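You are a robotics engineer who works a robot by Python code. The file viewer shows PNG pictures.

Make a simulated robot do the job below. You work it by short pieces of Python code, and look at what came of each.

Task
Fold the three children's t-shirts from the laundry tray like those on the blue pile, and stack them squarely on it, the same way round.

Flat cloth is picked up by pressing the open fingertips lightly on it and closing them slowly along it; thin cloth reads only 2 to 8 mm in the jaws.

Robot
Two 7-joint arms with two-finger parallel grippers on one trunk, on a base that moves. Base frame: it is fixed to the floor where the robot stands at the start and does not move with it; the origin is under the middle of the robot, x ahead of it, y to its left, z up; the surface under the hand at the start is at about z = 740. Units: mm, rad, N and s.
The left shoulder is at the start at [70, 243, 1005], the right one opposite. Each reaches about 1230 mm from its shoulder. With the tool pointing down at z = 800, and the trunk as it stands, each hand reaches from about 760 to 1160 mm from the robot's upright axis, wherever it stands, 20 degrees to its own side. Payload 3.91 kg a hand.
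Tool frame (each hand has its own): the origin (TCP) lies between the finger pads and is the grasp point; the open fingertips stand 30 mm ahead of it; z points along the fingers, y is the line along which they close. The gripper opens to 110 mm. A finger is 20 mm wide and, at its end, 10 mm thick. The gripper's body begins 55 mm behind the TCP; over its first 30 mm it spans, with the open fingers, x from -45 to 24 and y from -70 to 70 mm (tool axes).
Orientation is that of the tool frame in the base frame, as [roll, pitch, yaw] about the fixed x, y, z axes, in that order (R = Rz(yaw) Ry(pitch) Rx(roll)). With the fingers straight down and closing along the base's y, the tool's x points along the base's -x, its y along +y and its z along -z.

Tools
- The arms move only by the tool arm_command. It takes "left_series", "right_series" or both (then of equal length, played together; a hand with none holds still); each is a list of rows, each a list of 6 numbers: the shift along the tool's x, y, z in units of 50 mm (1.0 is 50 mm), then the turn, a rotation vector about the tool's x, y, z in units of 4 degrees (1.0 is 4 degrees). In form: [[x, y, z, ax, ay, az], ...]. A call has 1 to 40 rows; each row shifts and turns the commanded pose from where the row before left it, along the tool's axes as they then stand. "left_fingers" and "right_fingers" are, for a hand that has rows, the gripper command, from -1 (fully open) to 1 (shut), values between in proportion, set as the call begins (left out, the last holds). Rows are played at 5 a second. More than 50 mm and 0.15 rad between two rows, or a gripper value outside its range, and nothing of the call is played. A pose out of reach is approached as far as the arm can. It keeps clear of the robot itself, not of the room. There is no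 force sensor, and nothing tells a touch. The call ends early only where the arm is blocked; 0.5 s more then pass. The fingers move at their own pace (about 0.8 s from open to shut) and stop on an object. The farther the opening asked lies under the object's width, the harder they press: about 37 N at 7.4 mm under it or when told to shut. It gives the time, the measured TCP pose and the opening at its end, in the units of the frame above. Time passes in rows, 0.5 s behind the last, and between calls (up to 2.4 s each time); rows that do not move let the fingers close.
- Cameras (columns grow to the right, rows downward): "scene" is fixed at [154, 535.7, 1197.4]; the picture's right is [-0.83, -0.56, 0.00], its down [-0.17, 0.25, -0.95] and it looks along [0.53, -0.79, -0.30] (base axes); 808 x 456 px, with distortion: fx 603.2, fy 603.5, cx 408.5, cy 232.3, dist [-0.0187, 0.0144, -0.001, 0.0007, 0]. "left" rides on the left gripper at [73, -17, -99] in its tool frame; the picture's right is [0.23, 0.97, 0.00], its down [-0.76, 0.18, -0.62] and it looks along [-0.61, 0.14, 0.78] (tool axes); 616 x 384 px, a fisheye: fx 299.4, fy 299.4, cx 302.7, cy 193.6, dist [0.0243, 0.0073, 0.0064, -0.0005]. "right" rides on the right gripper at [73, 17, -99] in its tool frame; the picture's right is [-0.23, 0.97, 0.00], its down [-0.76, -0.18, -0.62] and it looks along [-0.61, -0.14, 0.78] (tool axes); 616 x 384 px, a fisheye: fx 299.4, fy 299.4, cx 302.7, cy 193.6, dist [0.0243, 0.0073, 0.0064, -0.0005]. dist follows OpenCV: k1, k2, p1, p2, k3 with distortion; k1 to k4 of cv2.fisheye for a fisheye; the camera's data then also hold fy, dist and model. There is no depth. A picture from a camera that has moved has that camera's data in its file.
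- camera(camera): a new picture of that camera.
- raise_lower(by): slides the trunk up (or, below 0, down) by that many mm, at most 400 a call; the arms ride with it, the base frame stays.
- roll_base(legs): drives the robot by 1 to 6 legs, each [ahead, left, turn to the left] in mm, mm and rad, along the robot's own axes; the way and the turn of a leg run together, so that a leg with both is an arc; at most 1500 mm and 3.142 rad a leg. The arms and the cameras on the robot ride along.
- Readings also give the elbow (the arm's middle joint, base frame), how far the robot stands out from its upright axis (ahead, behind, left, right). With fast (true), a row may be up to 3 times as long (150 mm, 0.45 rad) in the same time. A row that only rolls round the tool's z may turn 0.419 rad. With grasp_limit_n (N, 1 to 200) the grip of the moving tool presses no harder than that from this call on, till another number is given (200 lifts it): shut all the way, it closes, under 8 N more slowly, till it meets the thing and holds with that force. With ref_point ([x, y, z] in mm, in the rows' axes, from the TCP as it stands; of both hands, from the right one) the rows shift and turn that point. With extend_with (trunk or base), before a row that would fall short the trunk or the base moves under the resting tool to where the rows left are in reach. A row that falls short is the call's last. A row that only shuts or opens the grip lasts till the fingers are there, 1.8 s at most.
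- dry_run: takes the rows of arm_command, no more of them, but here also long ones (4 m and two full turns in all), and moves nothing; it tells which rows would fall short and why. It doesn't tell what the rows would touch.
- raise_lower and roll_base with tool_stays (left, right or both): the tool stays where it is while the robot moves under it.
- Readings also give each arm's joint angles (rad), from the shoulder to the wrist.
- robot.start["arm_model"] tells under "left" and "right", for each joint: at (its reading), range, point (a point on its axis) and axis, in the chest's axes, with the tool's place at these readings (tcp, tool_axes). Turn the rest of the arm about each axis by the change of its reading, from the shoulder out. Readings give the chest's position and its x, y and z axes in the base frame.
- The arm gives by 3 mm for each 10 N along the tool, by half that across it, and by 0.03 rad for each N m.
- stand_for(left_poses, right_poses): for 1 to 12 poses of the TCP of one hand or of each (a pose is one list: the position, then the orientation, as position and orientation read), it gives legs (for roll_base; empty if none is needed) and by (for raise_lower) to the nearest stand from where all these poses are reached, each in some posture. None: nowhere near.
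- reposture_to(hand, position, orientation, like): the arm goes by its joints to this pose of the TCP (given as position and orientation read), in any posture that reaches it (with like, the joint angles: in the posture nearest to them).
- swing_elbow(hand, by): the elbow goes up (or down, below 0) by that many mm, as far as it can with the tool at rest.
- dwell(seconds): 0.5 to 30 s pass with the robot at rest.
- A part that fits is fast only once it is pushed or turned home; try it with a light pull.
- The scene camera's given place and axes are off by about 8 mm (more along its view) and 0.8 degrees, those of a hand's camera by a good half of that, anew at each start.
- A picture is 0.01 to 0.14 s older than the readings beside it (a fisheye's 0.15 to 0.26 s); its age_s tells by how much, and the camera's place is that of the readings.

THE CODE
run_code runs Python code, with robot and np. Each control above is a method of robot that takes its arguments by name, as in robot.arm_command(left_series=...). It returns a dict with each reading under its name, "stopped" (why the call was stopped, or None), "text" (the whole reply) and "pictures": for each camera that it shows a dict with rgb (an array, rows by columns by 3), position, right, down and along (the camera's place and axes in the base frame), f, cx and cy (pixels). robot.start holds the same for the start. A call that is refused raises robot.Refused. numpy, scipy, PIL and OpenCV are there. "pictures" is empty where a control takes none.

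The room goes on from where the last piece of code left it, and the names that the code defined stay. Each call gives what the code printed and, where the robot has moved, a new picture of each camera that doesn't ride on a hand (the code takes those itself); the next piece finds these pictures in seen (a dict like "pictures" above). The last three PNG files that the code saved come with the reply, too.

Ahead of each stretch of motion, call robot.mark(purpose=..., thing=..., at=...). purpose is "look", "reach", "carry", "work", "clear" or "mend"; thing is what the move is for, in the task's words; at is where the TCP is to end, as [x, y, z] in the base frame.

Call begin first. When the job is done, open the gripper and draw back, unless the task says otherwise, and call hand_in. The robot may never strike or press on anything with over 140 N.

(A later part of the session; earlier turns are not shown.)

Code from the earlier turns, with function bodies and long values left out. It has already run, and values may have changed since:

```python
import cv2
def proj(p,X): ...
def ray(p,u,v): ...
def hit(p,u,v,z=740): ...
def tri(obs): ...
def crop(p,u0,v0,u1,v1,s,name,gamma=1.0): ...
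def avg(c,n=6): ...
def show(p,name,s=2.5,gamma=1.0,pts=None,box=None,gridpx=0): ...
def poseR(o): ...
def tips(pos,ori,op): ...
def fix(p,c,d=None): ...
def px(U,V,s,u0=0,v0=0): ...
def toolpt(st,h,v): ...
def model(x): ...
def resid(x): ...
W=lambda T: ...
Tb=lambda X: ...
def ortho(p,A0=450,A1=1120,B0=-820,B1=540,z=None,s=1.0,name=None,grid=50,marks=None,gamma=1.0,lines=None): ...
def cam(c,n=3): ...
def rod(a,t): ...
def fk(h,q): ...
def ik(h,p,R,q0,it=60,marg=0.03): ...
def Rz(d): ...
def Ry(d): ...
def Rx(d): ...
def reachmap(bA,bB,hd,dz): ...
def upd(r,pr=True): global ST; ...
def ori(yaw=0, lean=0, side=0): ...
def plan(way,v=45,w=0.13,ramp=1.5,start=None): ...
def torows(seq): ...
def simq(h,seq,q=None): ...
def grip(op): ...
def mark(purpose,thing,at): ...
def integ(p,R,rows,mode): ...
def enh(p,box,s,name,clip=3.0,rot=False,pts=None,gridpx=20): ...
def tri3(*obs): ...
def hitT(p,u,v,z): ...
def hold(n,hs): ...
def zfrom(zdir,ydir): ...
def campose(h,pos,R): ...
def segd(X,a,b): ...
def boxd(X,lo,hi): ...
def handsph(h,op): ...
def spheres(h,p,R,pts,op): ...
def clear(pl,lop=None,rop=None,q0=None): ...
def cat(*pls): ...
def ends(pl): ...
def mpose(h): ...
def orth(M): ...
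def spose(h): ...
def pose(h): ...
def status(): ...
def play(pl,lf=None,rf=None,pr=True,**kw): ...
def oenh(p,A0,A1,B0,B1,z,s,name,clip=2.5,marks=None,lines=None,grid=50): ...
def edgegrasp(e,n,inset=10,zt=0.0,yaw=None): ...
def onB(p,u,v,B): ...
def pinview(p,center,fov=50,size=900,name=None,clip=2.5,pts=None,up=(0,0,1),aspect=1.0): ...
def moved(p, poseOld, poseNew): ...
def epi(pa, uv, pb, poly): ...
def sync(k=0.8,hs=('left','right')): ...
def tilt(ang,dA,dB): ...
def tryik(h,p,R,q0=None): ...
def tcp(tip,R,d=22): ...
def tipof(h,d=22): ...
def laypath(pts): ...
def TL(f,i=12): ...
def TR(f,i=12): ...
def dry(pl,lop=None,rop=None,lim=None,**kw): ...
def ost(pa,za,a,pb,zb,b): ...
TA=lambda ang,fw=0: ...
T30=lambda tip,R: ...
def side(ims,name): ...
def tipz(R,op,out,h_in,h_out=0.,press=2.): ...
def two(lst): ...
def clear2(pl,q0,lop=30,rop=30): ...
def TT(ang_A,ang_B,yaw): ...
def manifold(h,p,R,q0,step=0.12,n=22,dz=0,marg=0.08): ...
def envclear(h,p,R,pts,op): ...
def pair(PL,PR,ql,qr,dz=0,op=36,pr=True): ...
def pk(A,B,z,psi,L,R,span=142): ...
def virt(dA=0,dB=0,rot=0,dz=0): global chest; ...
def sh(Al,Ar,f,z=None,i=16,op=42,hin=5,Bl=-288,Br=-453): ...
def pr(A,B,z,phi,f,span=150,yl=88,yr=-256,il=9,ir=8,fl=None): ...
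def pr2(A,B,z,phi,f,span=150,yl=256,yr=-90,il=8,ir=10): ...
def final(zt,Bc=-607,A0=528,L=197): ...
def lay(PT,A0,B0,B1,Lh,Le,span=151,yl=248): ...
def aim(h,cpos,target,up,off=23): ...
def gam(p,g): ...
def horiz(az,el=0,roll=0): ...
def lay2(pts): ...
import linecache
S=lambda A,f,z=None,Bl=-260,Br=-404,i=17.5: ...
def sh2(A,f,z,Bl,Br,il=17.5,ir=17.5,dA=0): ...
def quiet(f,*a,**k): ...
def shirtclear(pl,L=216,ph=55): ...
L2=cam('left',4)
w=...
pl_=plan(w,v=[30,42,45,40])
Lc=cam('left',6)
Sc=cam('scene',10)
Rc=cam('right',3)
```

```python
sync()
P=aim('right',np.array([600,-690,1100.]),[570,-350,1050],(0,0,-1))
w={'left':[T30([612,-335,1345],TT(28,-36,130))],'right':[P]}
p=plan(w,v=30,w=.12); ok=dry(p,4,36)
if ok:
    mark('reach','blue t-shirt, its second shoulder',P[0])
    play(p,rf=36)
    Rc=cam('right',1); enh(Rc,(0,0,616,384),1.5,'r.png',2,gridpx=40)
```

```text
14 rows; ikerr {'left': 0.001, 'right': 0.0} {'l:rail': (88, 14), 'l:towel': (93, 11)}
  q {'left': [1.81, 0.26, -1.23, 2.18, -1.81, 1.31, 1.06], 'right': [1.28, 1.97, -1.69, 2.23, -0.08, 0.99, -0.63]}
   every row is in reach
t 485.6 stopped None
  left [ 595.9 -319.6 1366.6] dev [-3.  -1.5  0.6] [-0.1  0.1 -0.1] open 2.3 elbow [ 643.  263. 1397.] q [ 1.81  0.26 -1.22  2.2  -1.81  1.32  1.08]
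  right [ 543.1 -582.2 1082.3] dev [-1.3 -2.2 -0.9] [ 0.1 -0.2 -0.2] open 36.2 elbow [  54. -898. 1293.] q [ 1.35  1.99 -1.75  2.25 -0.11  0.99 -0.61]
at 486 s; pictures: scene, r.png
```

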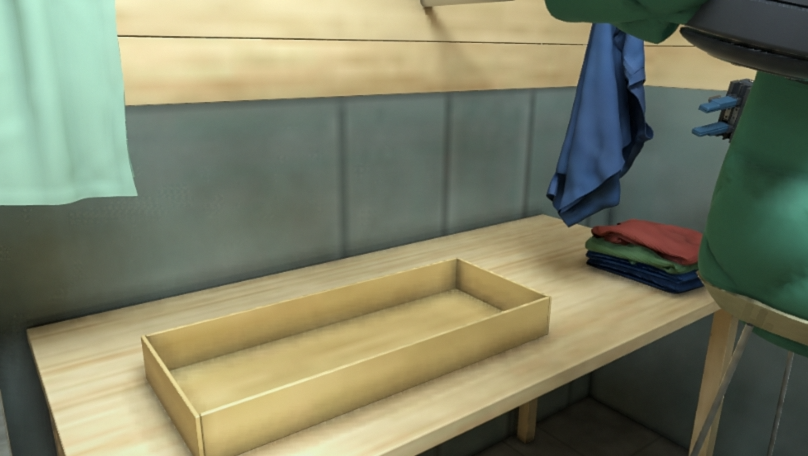

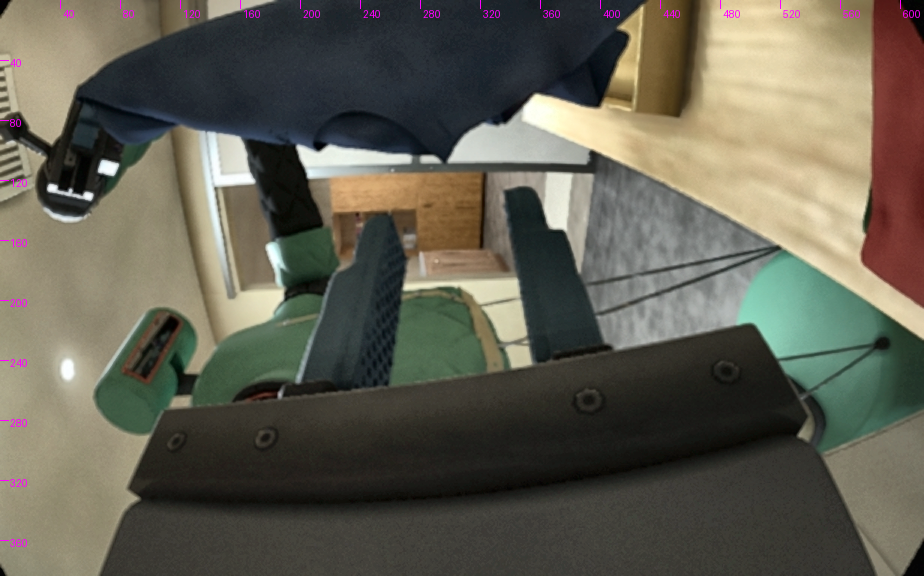

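```python
Rc=cam('right',14); Sc=cam('scene',12); RB1=Rc; SB2=Sc
V=pinview(gam(Rc,.55),(560,-350,1100),fov=85,size=1200,name='v.png',clip=3.0,aspect=.55)
enh(gam(Sc,.6),(530,10,680,240),5,'s.png',3.0,gridpx=10)
enh(gam(Rc,.5),(150,0,450,140),4.5,'r.png',3.5,gridpx=10)
print(Tb(Rc['position']))
```

```text
[ 595.334 -692.442 1095.651]
at 491 s; pictures: v.png, s.png, r.png
```

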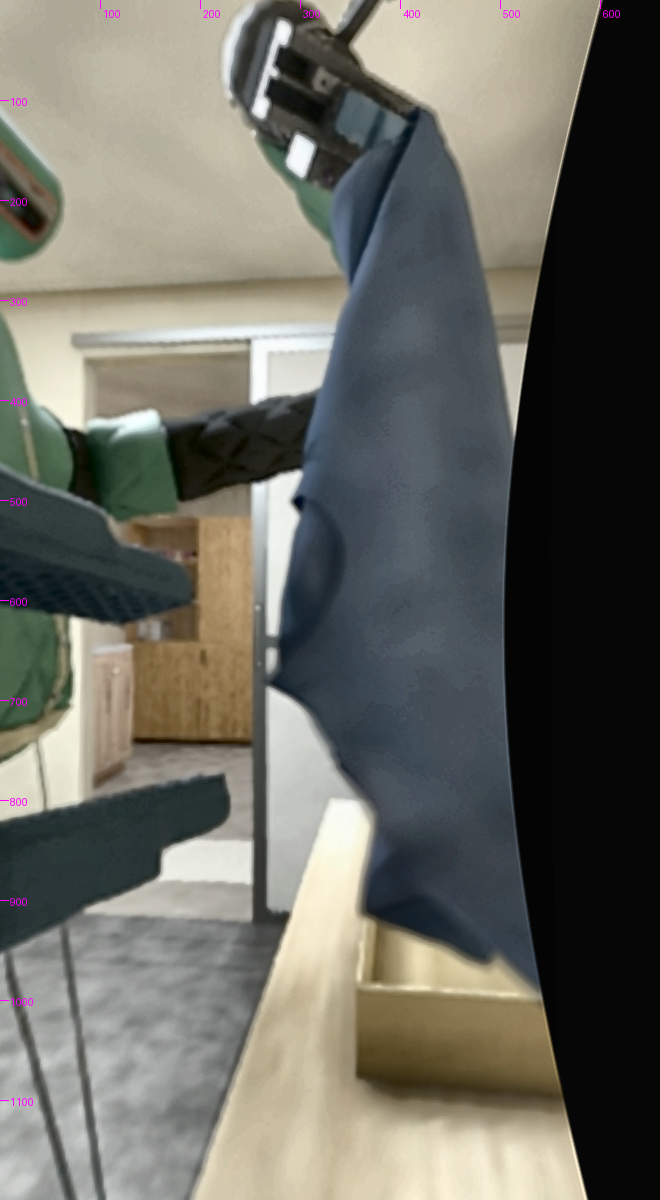

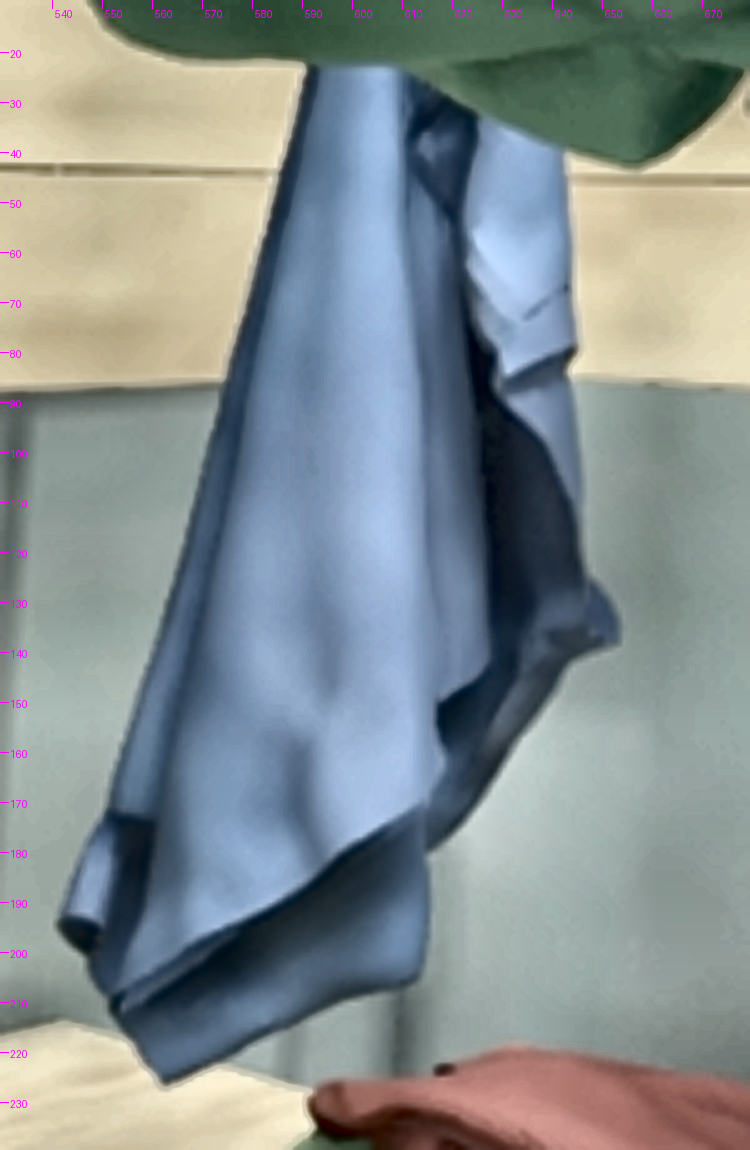

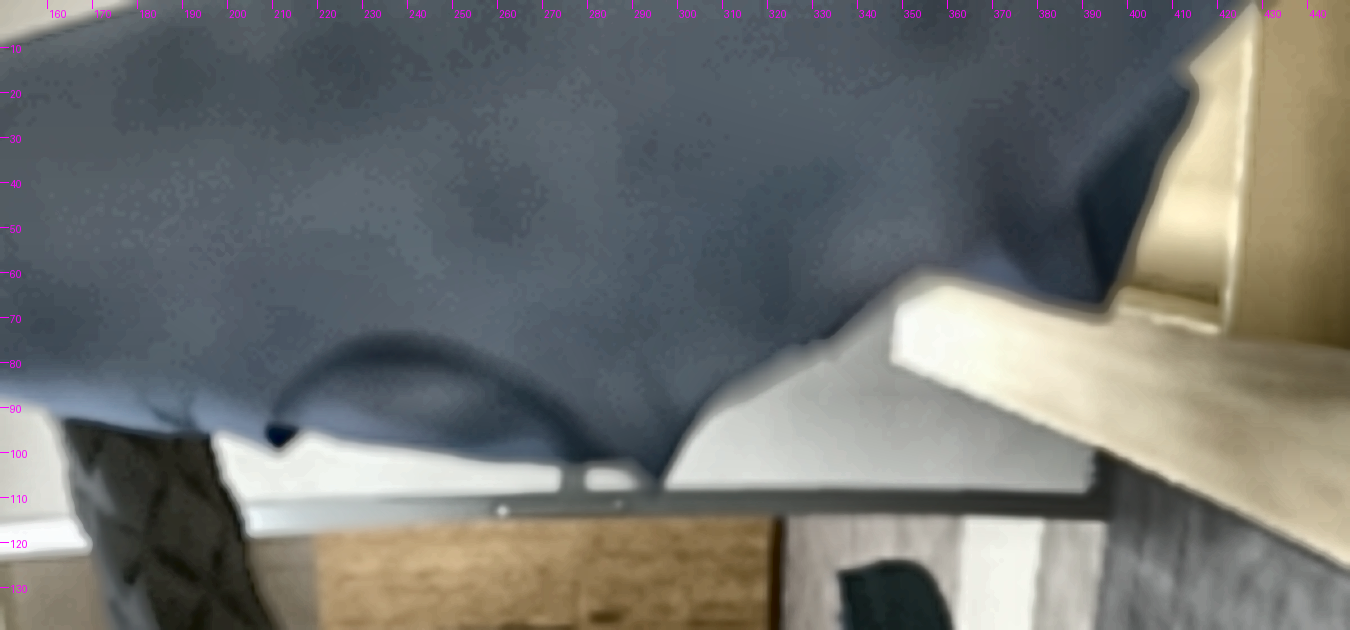

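```python
print('tip1',tri3((Rc,211,98),(Sc,630,86)),tri3((Rc,211,98),(Sc,644,80)),'tip2',tri3((Rc,295,108),(Sc,653,137)),tri3((Rc,295,108),(Sc,646,135)))
poly=[(653,138),(643,142),(637,151),(631,161),(623,173),(615,180)]
for uv in((300,98),(306,90),(320,81),(333,76),(345,66),(355,60),(375,64),(395,70)):
    try: print(uv,epi(Rc,uv,Sc,poly))
    except Exception as e: print(uv,'--',e)
```

```text
tip1 (array([ 535.6, -300.5, 1153.9]), array([7.1, 7.1])) (array([ 540. , -339.8, 1154.8]), array([0.5, 0.5])) tip2 (array([ 532.9, -377.9, 1061.4]), array([1.7, 1.7])) (array([ 531.2, -357.7, 1062.6]), array([5.9, 5.9]))
(300, 98) (array([ 538.9, -354.4, 1051.8]), 0.1, array([642., 144.]))
(306, 90) (array([ 550.5, -372. , 1047.6]), 0.0, array([641., 145.]))
(320, 81) (array([ 561.1, -378.1, 1034. ]), 0.0, array([636., 152.]))
(333, 76) (array([ 566.6, -375.5, 1019.6]), 0.1, array([632., 160.]))
(345, 66) (array([ 578.6, -389.2, 1010.8]), 0.0, array([630., 163.]))
(355, 60) (array([ 585.4, -392.2, 1001.4]), 0.1, array([627., 168.]))
(375, 64) (array([ 586.1, -370.8,  976.3]), 6.3, array([615., 180.]))
(395, 70) (array([ 590.4, -412.6,  977.6]), 15.2, array([623., 173.]))
at 491 s; pictures: none, as the robot has not moved
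```

```python
sync()
Rg=horiz(76,-6)
w={'left':[T30([612,-335,1345],TT(24,-34,208))],'right':[T30([618,-500,1000],Rg)]}
p=plan(w,v=25,w=.11); ok=dry(p,4,38)
if ok:
    mark('reach','blue t-shirt, second shoulder seam',T30([661,-371,1000],Rg)[0])
    play(p,rf=38)
```

```text
15 rows; ikerr {'left': 0.001, 'right': 0.001} {'l:rail': (53, 15), 'l:towel': (99, 15), 'r:rwall': (115, 15)}
  q {'left': [1.7, 0.22, -1.13, 2.15, -1.77, 1.44, 2.36], 'right': [1.7, 1.79, -2.19, 2.16, -0.09, 0.81, -2.0]}
   every row is in reach
t 494.3 stopped None
  left [ 601.5 -317.6 1370.7] dev [1.  1.1 3.3] [0.1 0.1 0. ] open 2.2 elbow [ 660.  242. 1356.] q [ 1.73  0.22 -1.12  2.16 -1.75  1.44  2.38]
  right [ 610.4 -526.9 1003. ] dev [-0.4  2.  -0.1] [-0.1  0.   0.2] open 38.0 elbow [ 143. -914. 1220.] q [ 1.69  1.81 -2.17  2.19 -0.1   0.81 -1.99]
at 494 s; pictures: scene
```

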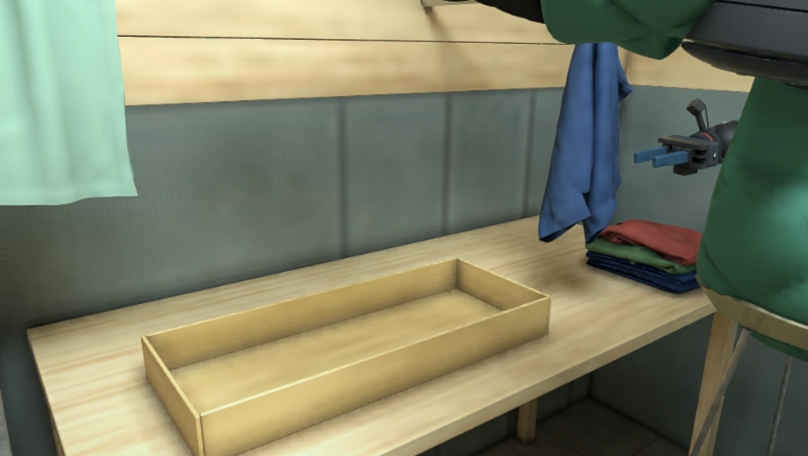

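```python
Rc=cam('right',14); Sc=cam('scene',12); RB2=Rc; SB3=Sc
enh(gam(Sc,.6),(520,10,700,240),5,'s.png',3.0,gridpx=10)
enh(gam(Rc,.5),(130,0,480,260),3.6,'r.png',3.5,gridpx=20)
print(Tb(Rc['position']))
```

```text
[ 604.804 -621.775 1084.282]
at 499 s; pictures: s.png, r.png
```

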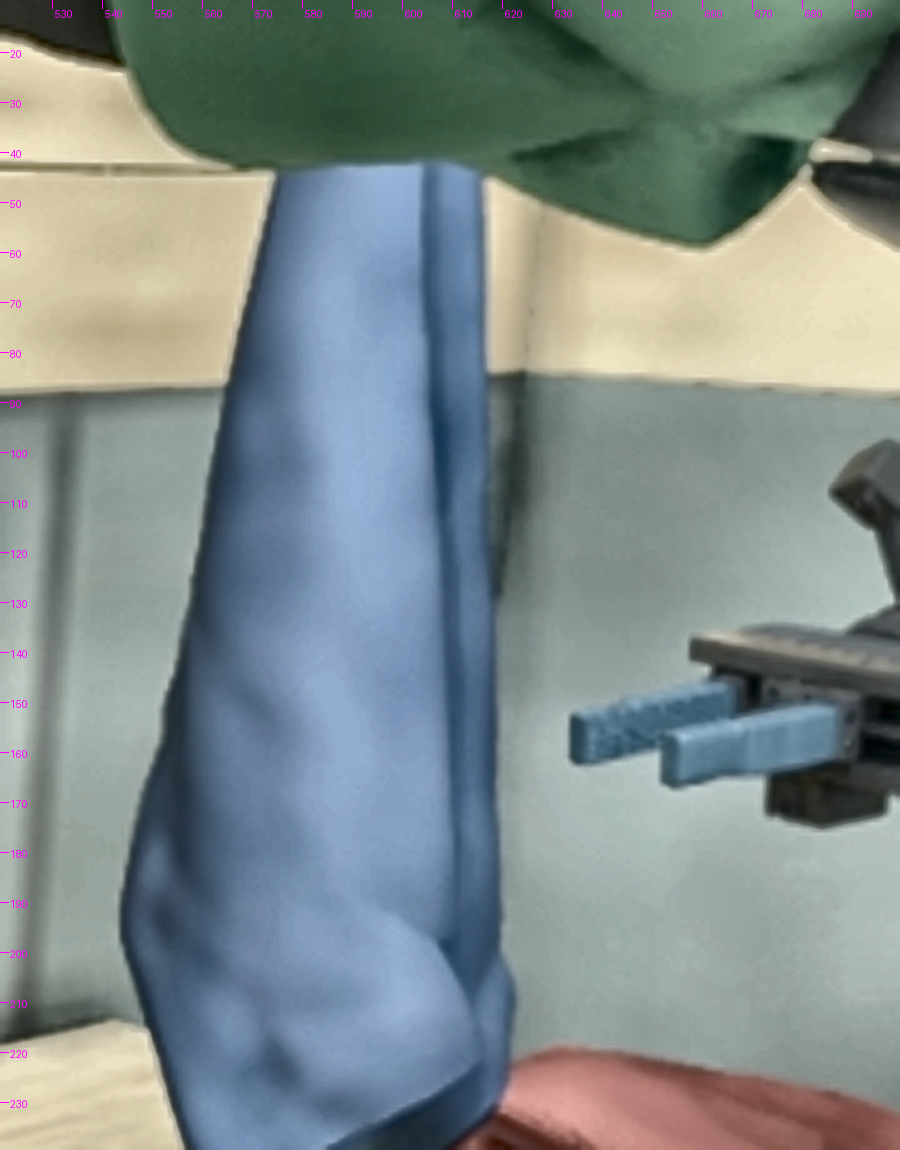

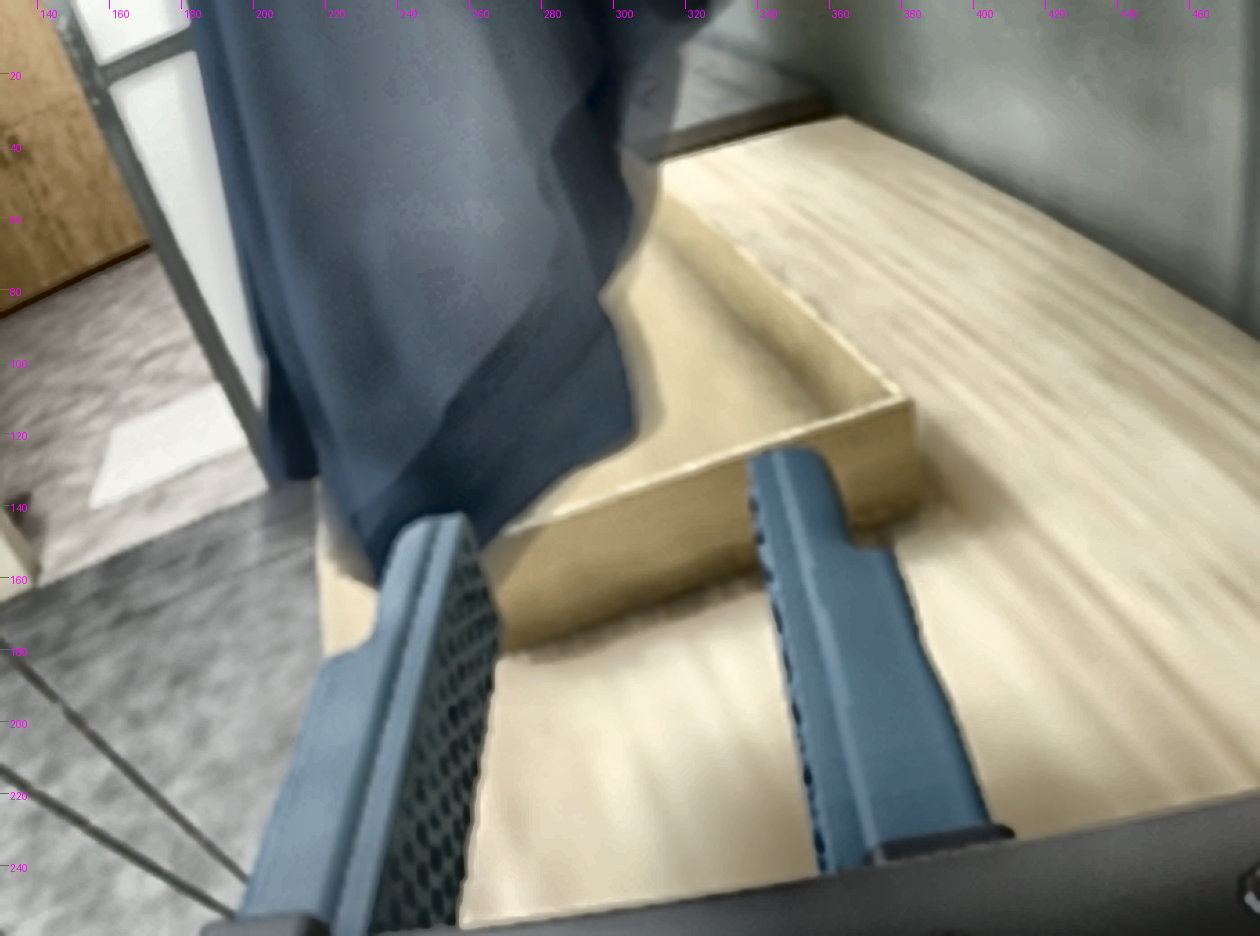

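```python
a=cam('right',1); Rc=cam('right',10); b=cam('right',1); Sc=cam('scene',8); RB2=Rc; SB3=Sc
print(np.abs(cv2.blur(a['rgb'].astype(float),(5,5))-cv2.blur(b['rgb'].astype(float),(5,5)))[0:160,180:340].max())
enh(gam(Sc,.6),(520,10,700,270),4.5,'s.png',3.0,gridpx=10)
enh(gam(Rc,.5),(130,0,480,260),3.6,'r.png',3.5,gridpx=20)
Lc=cam('left',6); enh(gam(Lc,.6),(150,60,470,270),3.5,'l.png',3,gridpx=20)
```

```text
10.240000000000009
at 499 s; pictures: s.png, r.png, l.png
```

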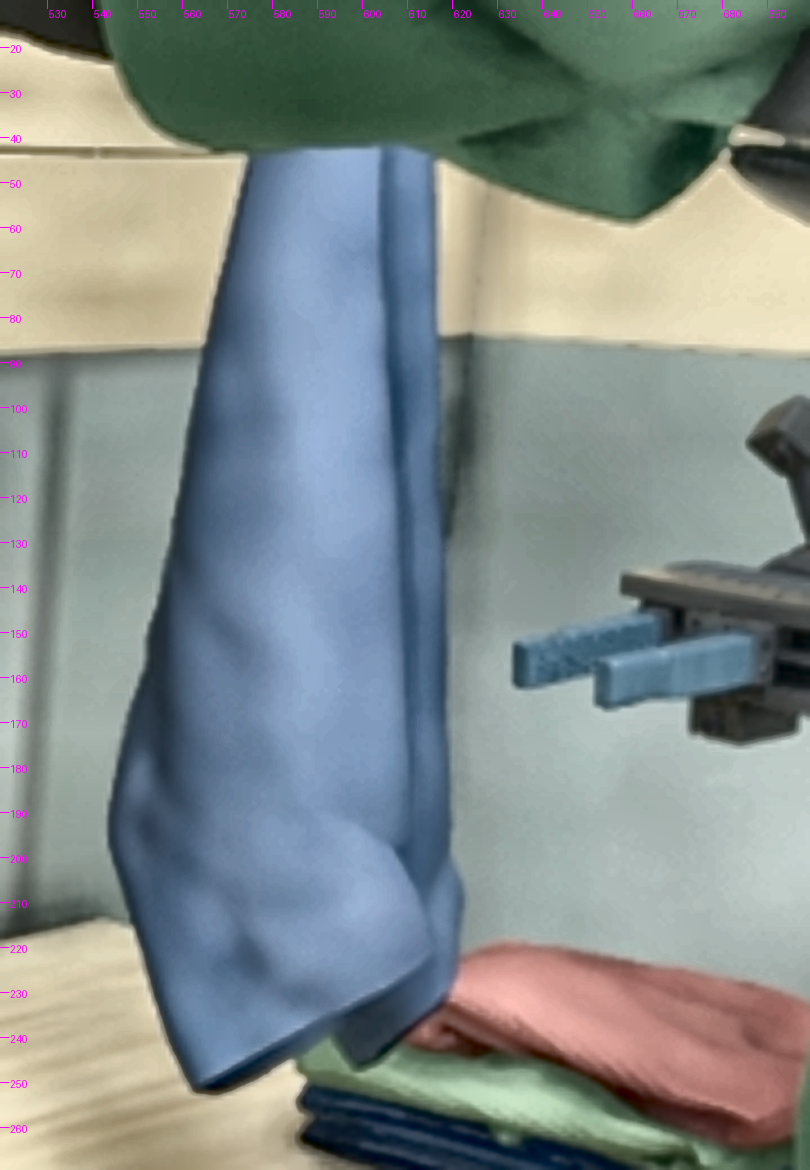

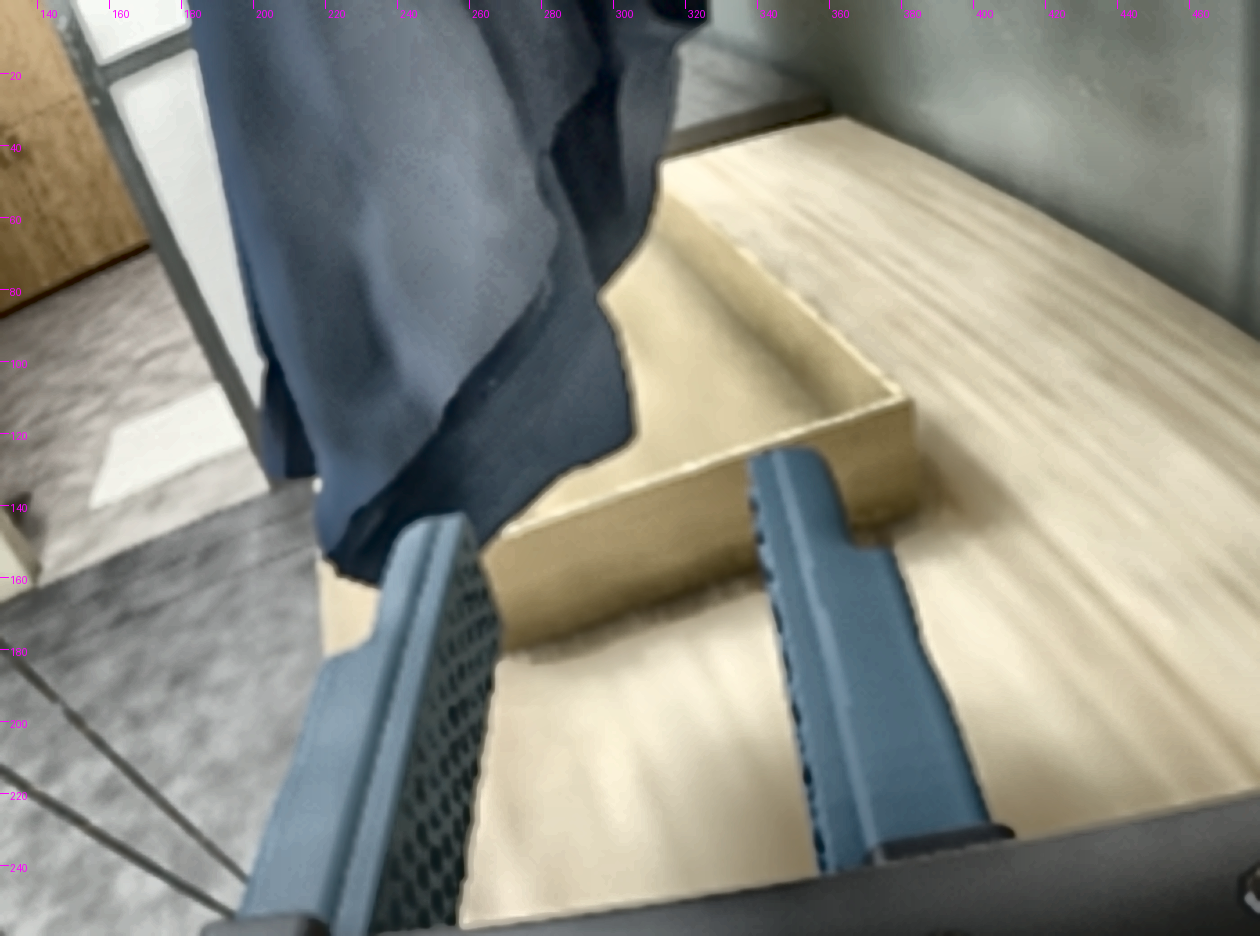

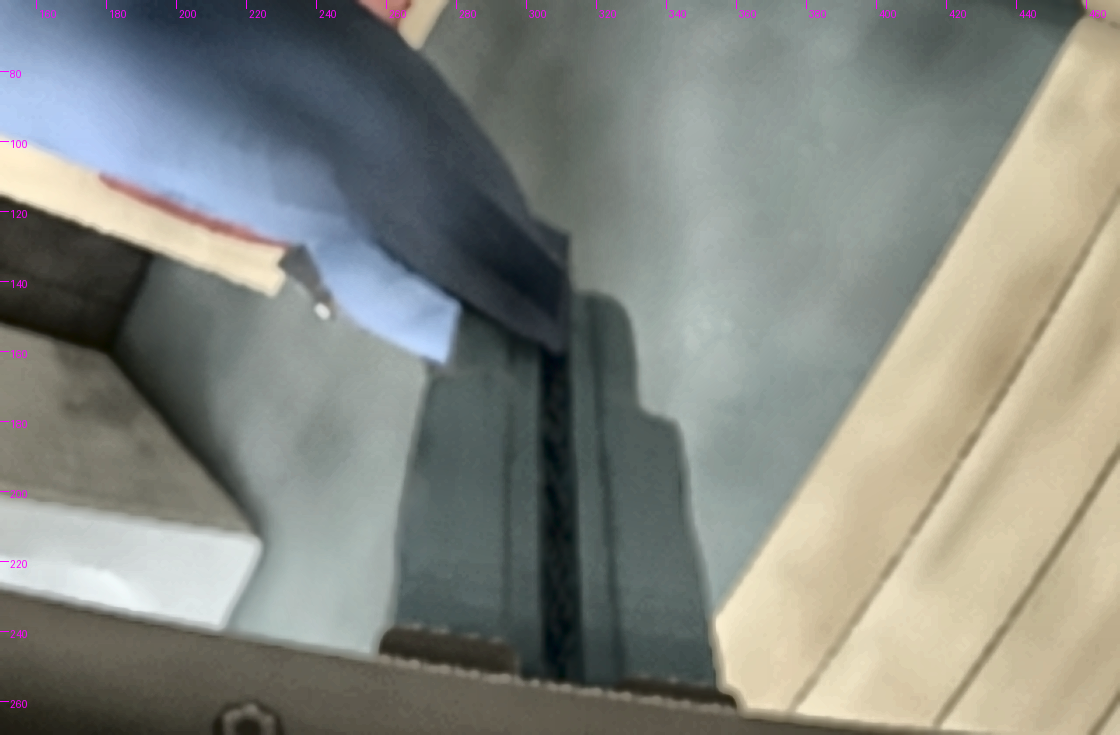

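```python
sync(hs=('right',))
Rg=horiz(118,-4)
p=plan({'right':[T30([690,-505,1003],horiz(98,-5)),T30([738,-462,1005],Rg)]},v=32,w=.12); ok=dry(p,4,38)
if ok:
    mark('reach','blue t-shirt, second shoulder seam',T30([673,-335,1000],Rg)[0])
    play(p)
    Rc=cam('right',12); RB3=Rc
    enh(gam(Rc,.5),(130,0,480,260),3.6,'r.png',3.5,gridpx=20)
    print(Tb(Rc['position']))
```

```text
8 rows; ikerr {'left': 0.001, 'right': 0.001} {'r:rwall': (113, 2)}
  q {'right': [1.69, 1.23, -2.17, 1.69, -0.05, 1.48, -2.05]}
   every row is in reach
t 500.9 stopped None
  left [ 600.4 -318.2 1369.7] dev [-0.1  0.5  2.3] [ 0.1 -0.  -0. ] open 2.2 elbow [ 660.  243. 1356.] q [ 1.73  0.22 -1.12  2.17 -1.76  1.44  2.39]
  right [ 752.5 -489.1 1007. ] dev [ 0.5 -0.7 -0.1] [-0.2  0.1 -0.2] open 38.0 elbow [ 431. -859. 1248.] q [ 1.64  1.26 -2.09  1.72 -0.09  1.47 -2.02]
[ 813.348 -563.016 1084.668]
at 502 s; pictures: scene, r.png
```

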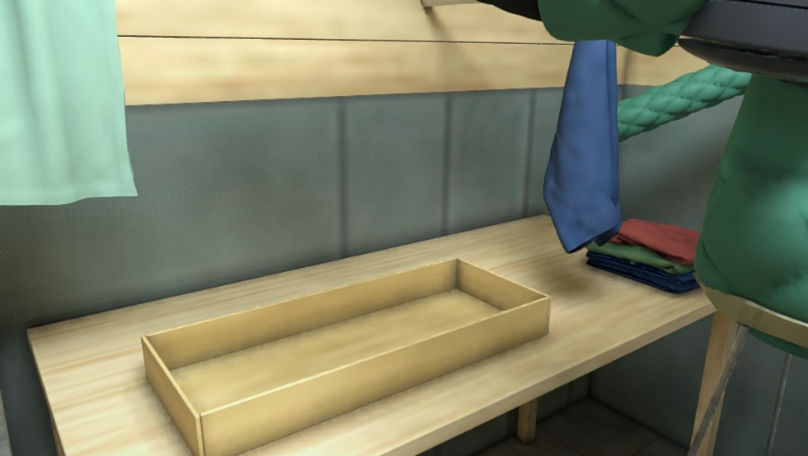

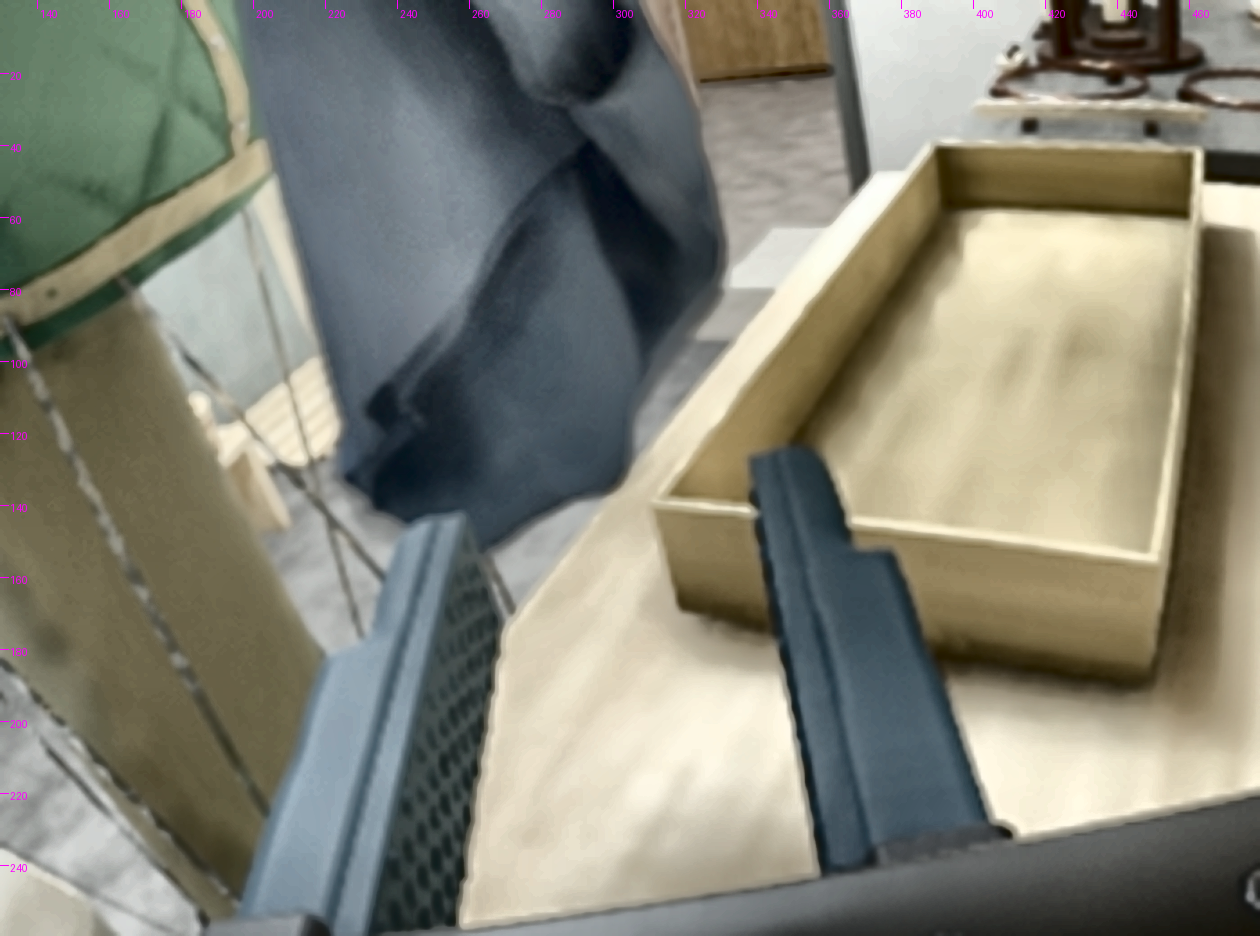

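```python
Rc=cam('right',16); RB3=Rc
print('tip2',tri3((RB2,326,6),(RB3,287,29)),tri3((RB2,326,6),(RB3,283,27)))
poly=[(288,30),(293,38),(298,46),(305,56),(312,63),(319,71),(324,78)]
poly2=[(288,30),(300,25),(312,5),(322,30),(328,60),(328,80),(306,110)]
for uv in((318,13),(316,30),(313,46),(309,63),(298,79)):
    print(uv,epi(RB2,uv,RB3,poly))
side([enh(gam(RB2,.45),(240,0,350,140),6,None,5,gridpx=10),enh(gam(RB3,.45),(240,0,350,140),6,None,5,gridpx=10)],'r.png')
```

```text
tip2 (array([ 683.7, -361.5, 1038.3]), array([1.7, 1.7])) (array([ 682.6, -364.7, 1039.9]), array([2.8, 2.8]))
(318, 13) (array([ 678.9, -349.2, 1029.7]), 0.0, array([292.,  37.]))
(316, 30) (array([ 676.8, -336.3, 1011.2]), 0.1, array([302.,  52.]))
(313, 46) (array([ 674.7, -316.9,  990.1]), 0.1, array([315.,  66.]))
(309, 63) (array([ 670.4, -295.6,  966.4]), 1.2, array([324.,  78.]))
(298, 79) (array([ 656.4, -271.7,  948.7]), 7.8, array([324.,  78.]))
at 502 s; pictures: r.png
```

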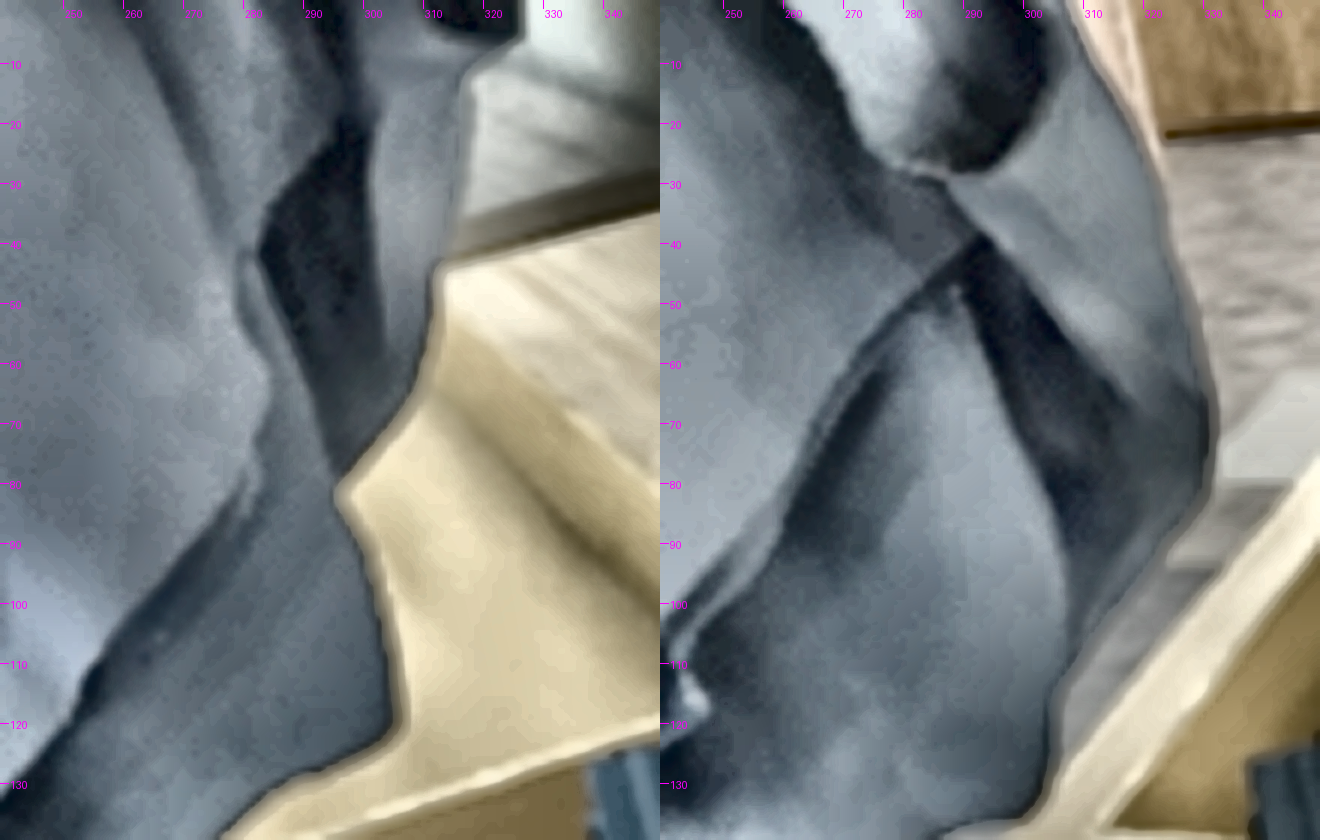

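```python
print('hem fold',epi(RB2,(290,60),RB3,[(290,48),(297,70),(305,90),(307,110)]),epi(RB2,(303,105),RB3,[(290,48),(297,70),(305,90),(307,110),(303,132)]))
sync(hs=('right',))
Rg=horiz(106,0,0); E=np.array([674,-312,984.]); u_,v_=Rg[:,2],Rg[:,1]
p=plan({'right':[T30(E-70*u_+[3,0,3],Rg),T30(E-18*u_,Rg)]},v=[26,18]); assert dry(p,4,32)
play(p,rf=32)
Rc=cam('right',10); RB4=Rc
enh(gam(Rc,.5),(200,0,400,200),5,'r.png',4,gridpx=10,pts=[(683.7,-361.5,1038.3),(679,-349,1030),(677,-336,1011),(675,-317,990),(670,-296,966)])
```

```text
hem fold (array([ 648.7, -307.9,  979.4]), 0.2, array([298.,  73.])) (array([ 648.1, -317.6,  926.8]), 0.1, array([305., 120.]))
9 rows; ikerr {'left': 0.001, 'right': 0.001} {}
  q {'right': [1.53, 1.25, -2.08, 1.98, 0.07, 1.03, -2.15]}
   every row is in reach
t 504.6 stopped None
  left [ 601.2 -317.3 1369.1] dev [0.7 1.4 1.7] [ 0.1 -0.  -0. ] open 2.2 elbow [ 661.  244. 1357.] q [ 1.74  0.22 -1.12  2.16 -1.75  1.44  2.38]
  right [ 688.  -357.2  983.9] dev [ 0.8  1.  -0.1] [ 0.1  0.  -0.2] open 32.1 elbow [ 432. -858. 1232.] q [ 1.56  1.26 -2.1   2.    0.07  1.02 -2.15]
at 505 s; pictures: scene, r.png
```

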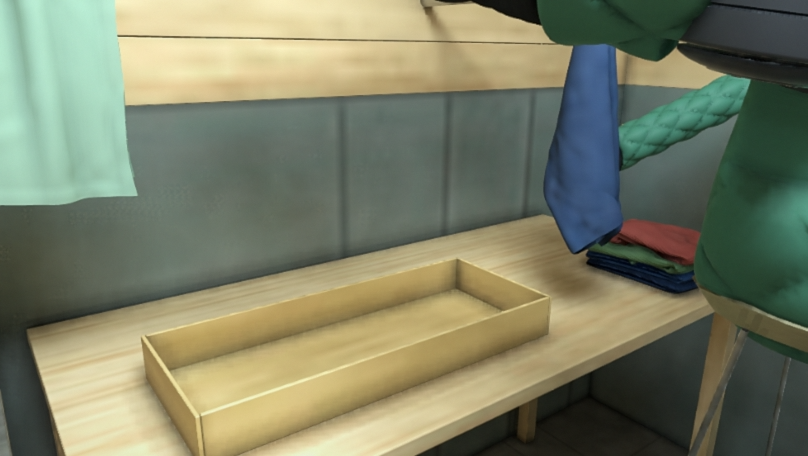

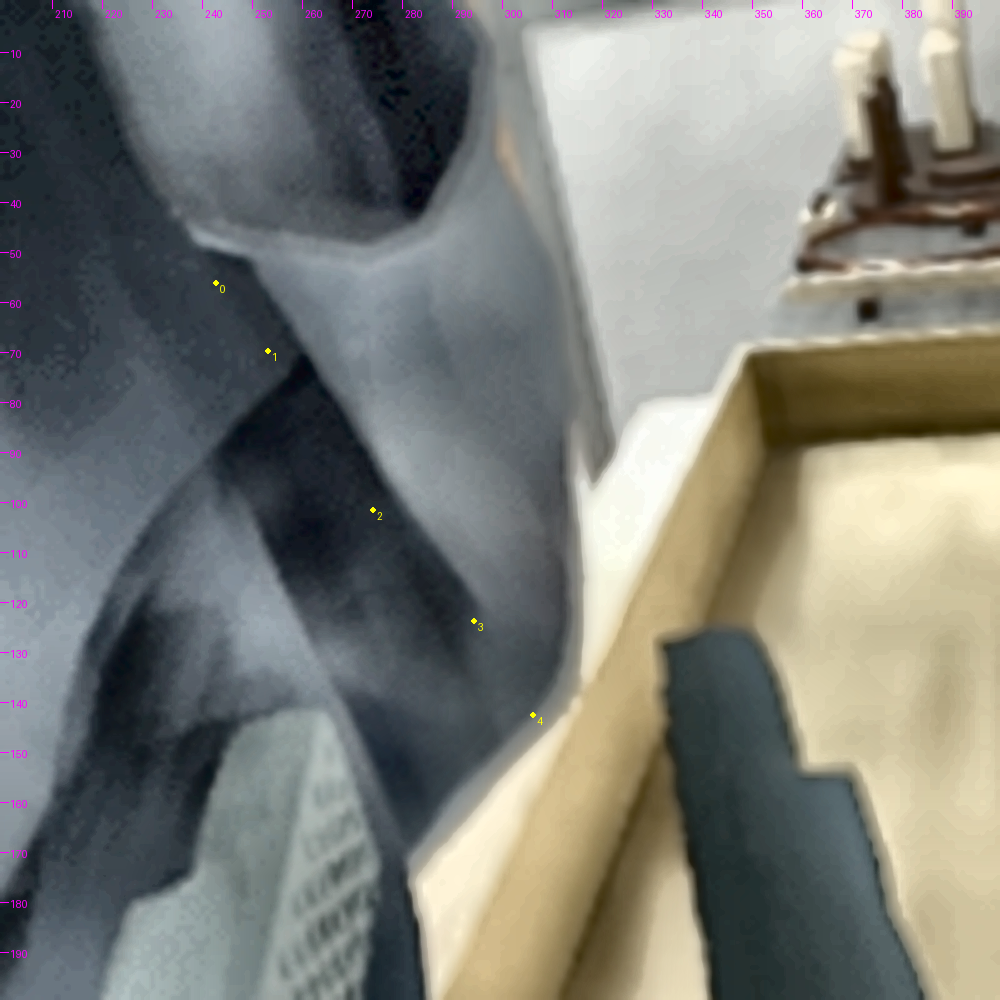

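```python
p=plan({'right':[T30(E+0*u_+4*v_,Rg),T30(E+24*u_+4*v_,Rg)]},v=15); assert dry(p,4,32)
play(p)
R6=cam('right',3)
play(hold(2,['right']),rf=0)
Rc=cam('right',4)
side([enh(gam(R6,.5),(200,40,400,240),3,None,3,gridpx=20),enh(gam(Rc,.5),(200,40,400,240),3,None,3,gridpx=20)],'r.png')
```

```text
5 rows; ikerr {'left': 0.001, 'right': 0.0} {}
  q {'right': [1.54, 1.2, -2.09, 2.02, 0.11, 0.95, -2.18]}
   every row is in reach
t 506.7 stopped None
  left [ 601.  -317.2 1369.2] dev [0.5 1.5 1.8] [ 0.1 -0.  -0. ] open 2.2 elbow [ 658.  242. 1356.] q [ 1.73  0.22 -1.12  2.16 -1.76  1.44  2.38]
  right [ 680.5 -316.1  983.8] dev [ 1.   0.6 -0.2] [ 0.1 -0.   0.1] open 32.1 elbow [ 455. -846. 1229.] q [ 1.55  1.21 -2.09  2.04  0.1   0.94 -2.18]
t 508.4 stopped None
  left [ 601.  -317.3 1369.2] dev [0.5 1.4 1.8] [ 0.1 -0.  -0. ] open 2.2 elbow [ 658.  242. 1356.] q [ 1.73  0.22 -1.12  2.16 -1.76  1.44  2.38]
  right [ 680.1 -316.1  984.3] dev [0.6 0.6 0.3] [ 0.2  0.  -0. ] open 0.1 elbow [ 454. -846. 1230.] q [ 1.55  1.21 -2.09  2.04  0.1   0.94 -2.18]
at 509 s; pictures: scene, r.png
```

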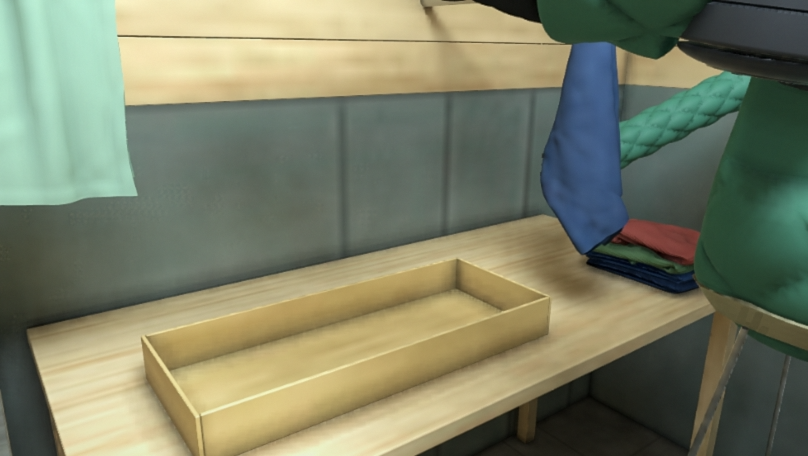

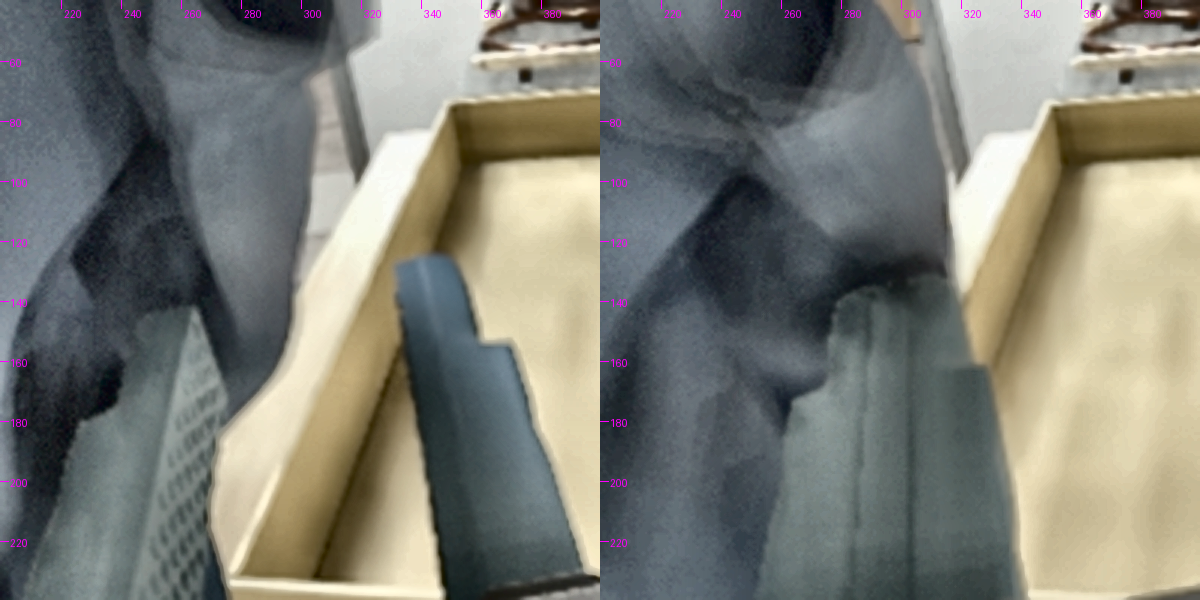

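```python
sync(hs=('right',))
Rg=horiz(110,0,0); E=np.array([676,-323,996.]); u_,v_=Rg[:,2],Rg[:,1]
p=plan({'right':[T30(E-24*u_+12*v_,Rg)]},v=18); assert dry(p,4,32)
mark('mend','blue t-shirt, second shoulder seam',T30(E+22*u_+12*v_,Rg)[0])
play(p,rf=32)
```

```text
5 rows; ikerr {'left': 0.001, 'right': 0.001} {}
  q {'right': [1.59, 1.22, -2.11, 1.92, 0.06, 1.14, -2.11]}
   every row is in reach
t 513.5 stopped None
  left [ 600.8 -317.5 1369.3] dev [0.3 1.2 1.9] [ 0.1 -0.  -0. ] open 2.2 elbow [ 658.  242. 1356.] q [ 1.74  0.22 -1.12  2.16 -1.76  1.44  2.38]
  right [ 705.8 -368.8  998. ] dev [0.1 0.8 2. ] [ 0.  -0.  -0.2] open 32.1 elbow [ 441. -850. 1242.] q [ 1.6   1.23 -2.1   1.95  0.05  1.12 -2.1 ]
at 514 s; pictures: scene
```

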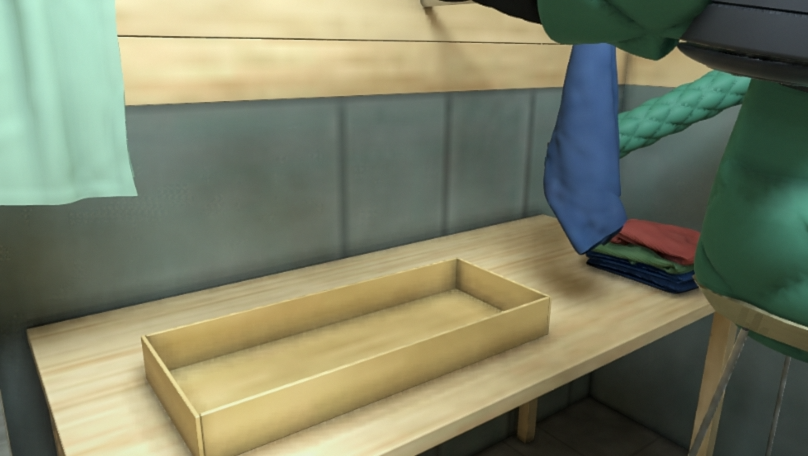

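```python
_=cam('right',10)
Rc=cam('right',10); RB5=Rc
enh(gam(Rc,.5),(200,0,400,200),5,'r.png',4,gridpx=10,pts=[(683.7,-361.5,1038.3),(679,-349,1030),(677,-336,1011),(675,-317,990),(670,-296,966),(648.7,-307.9,979.4)])
```

```text
at 514 s; pictures: r.png
```

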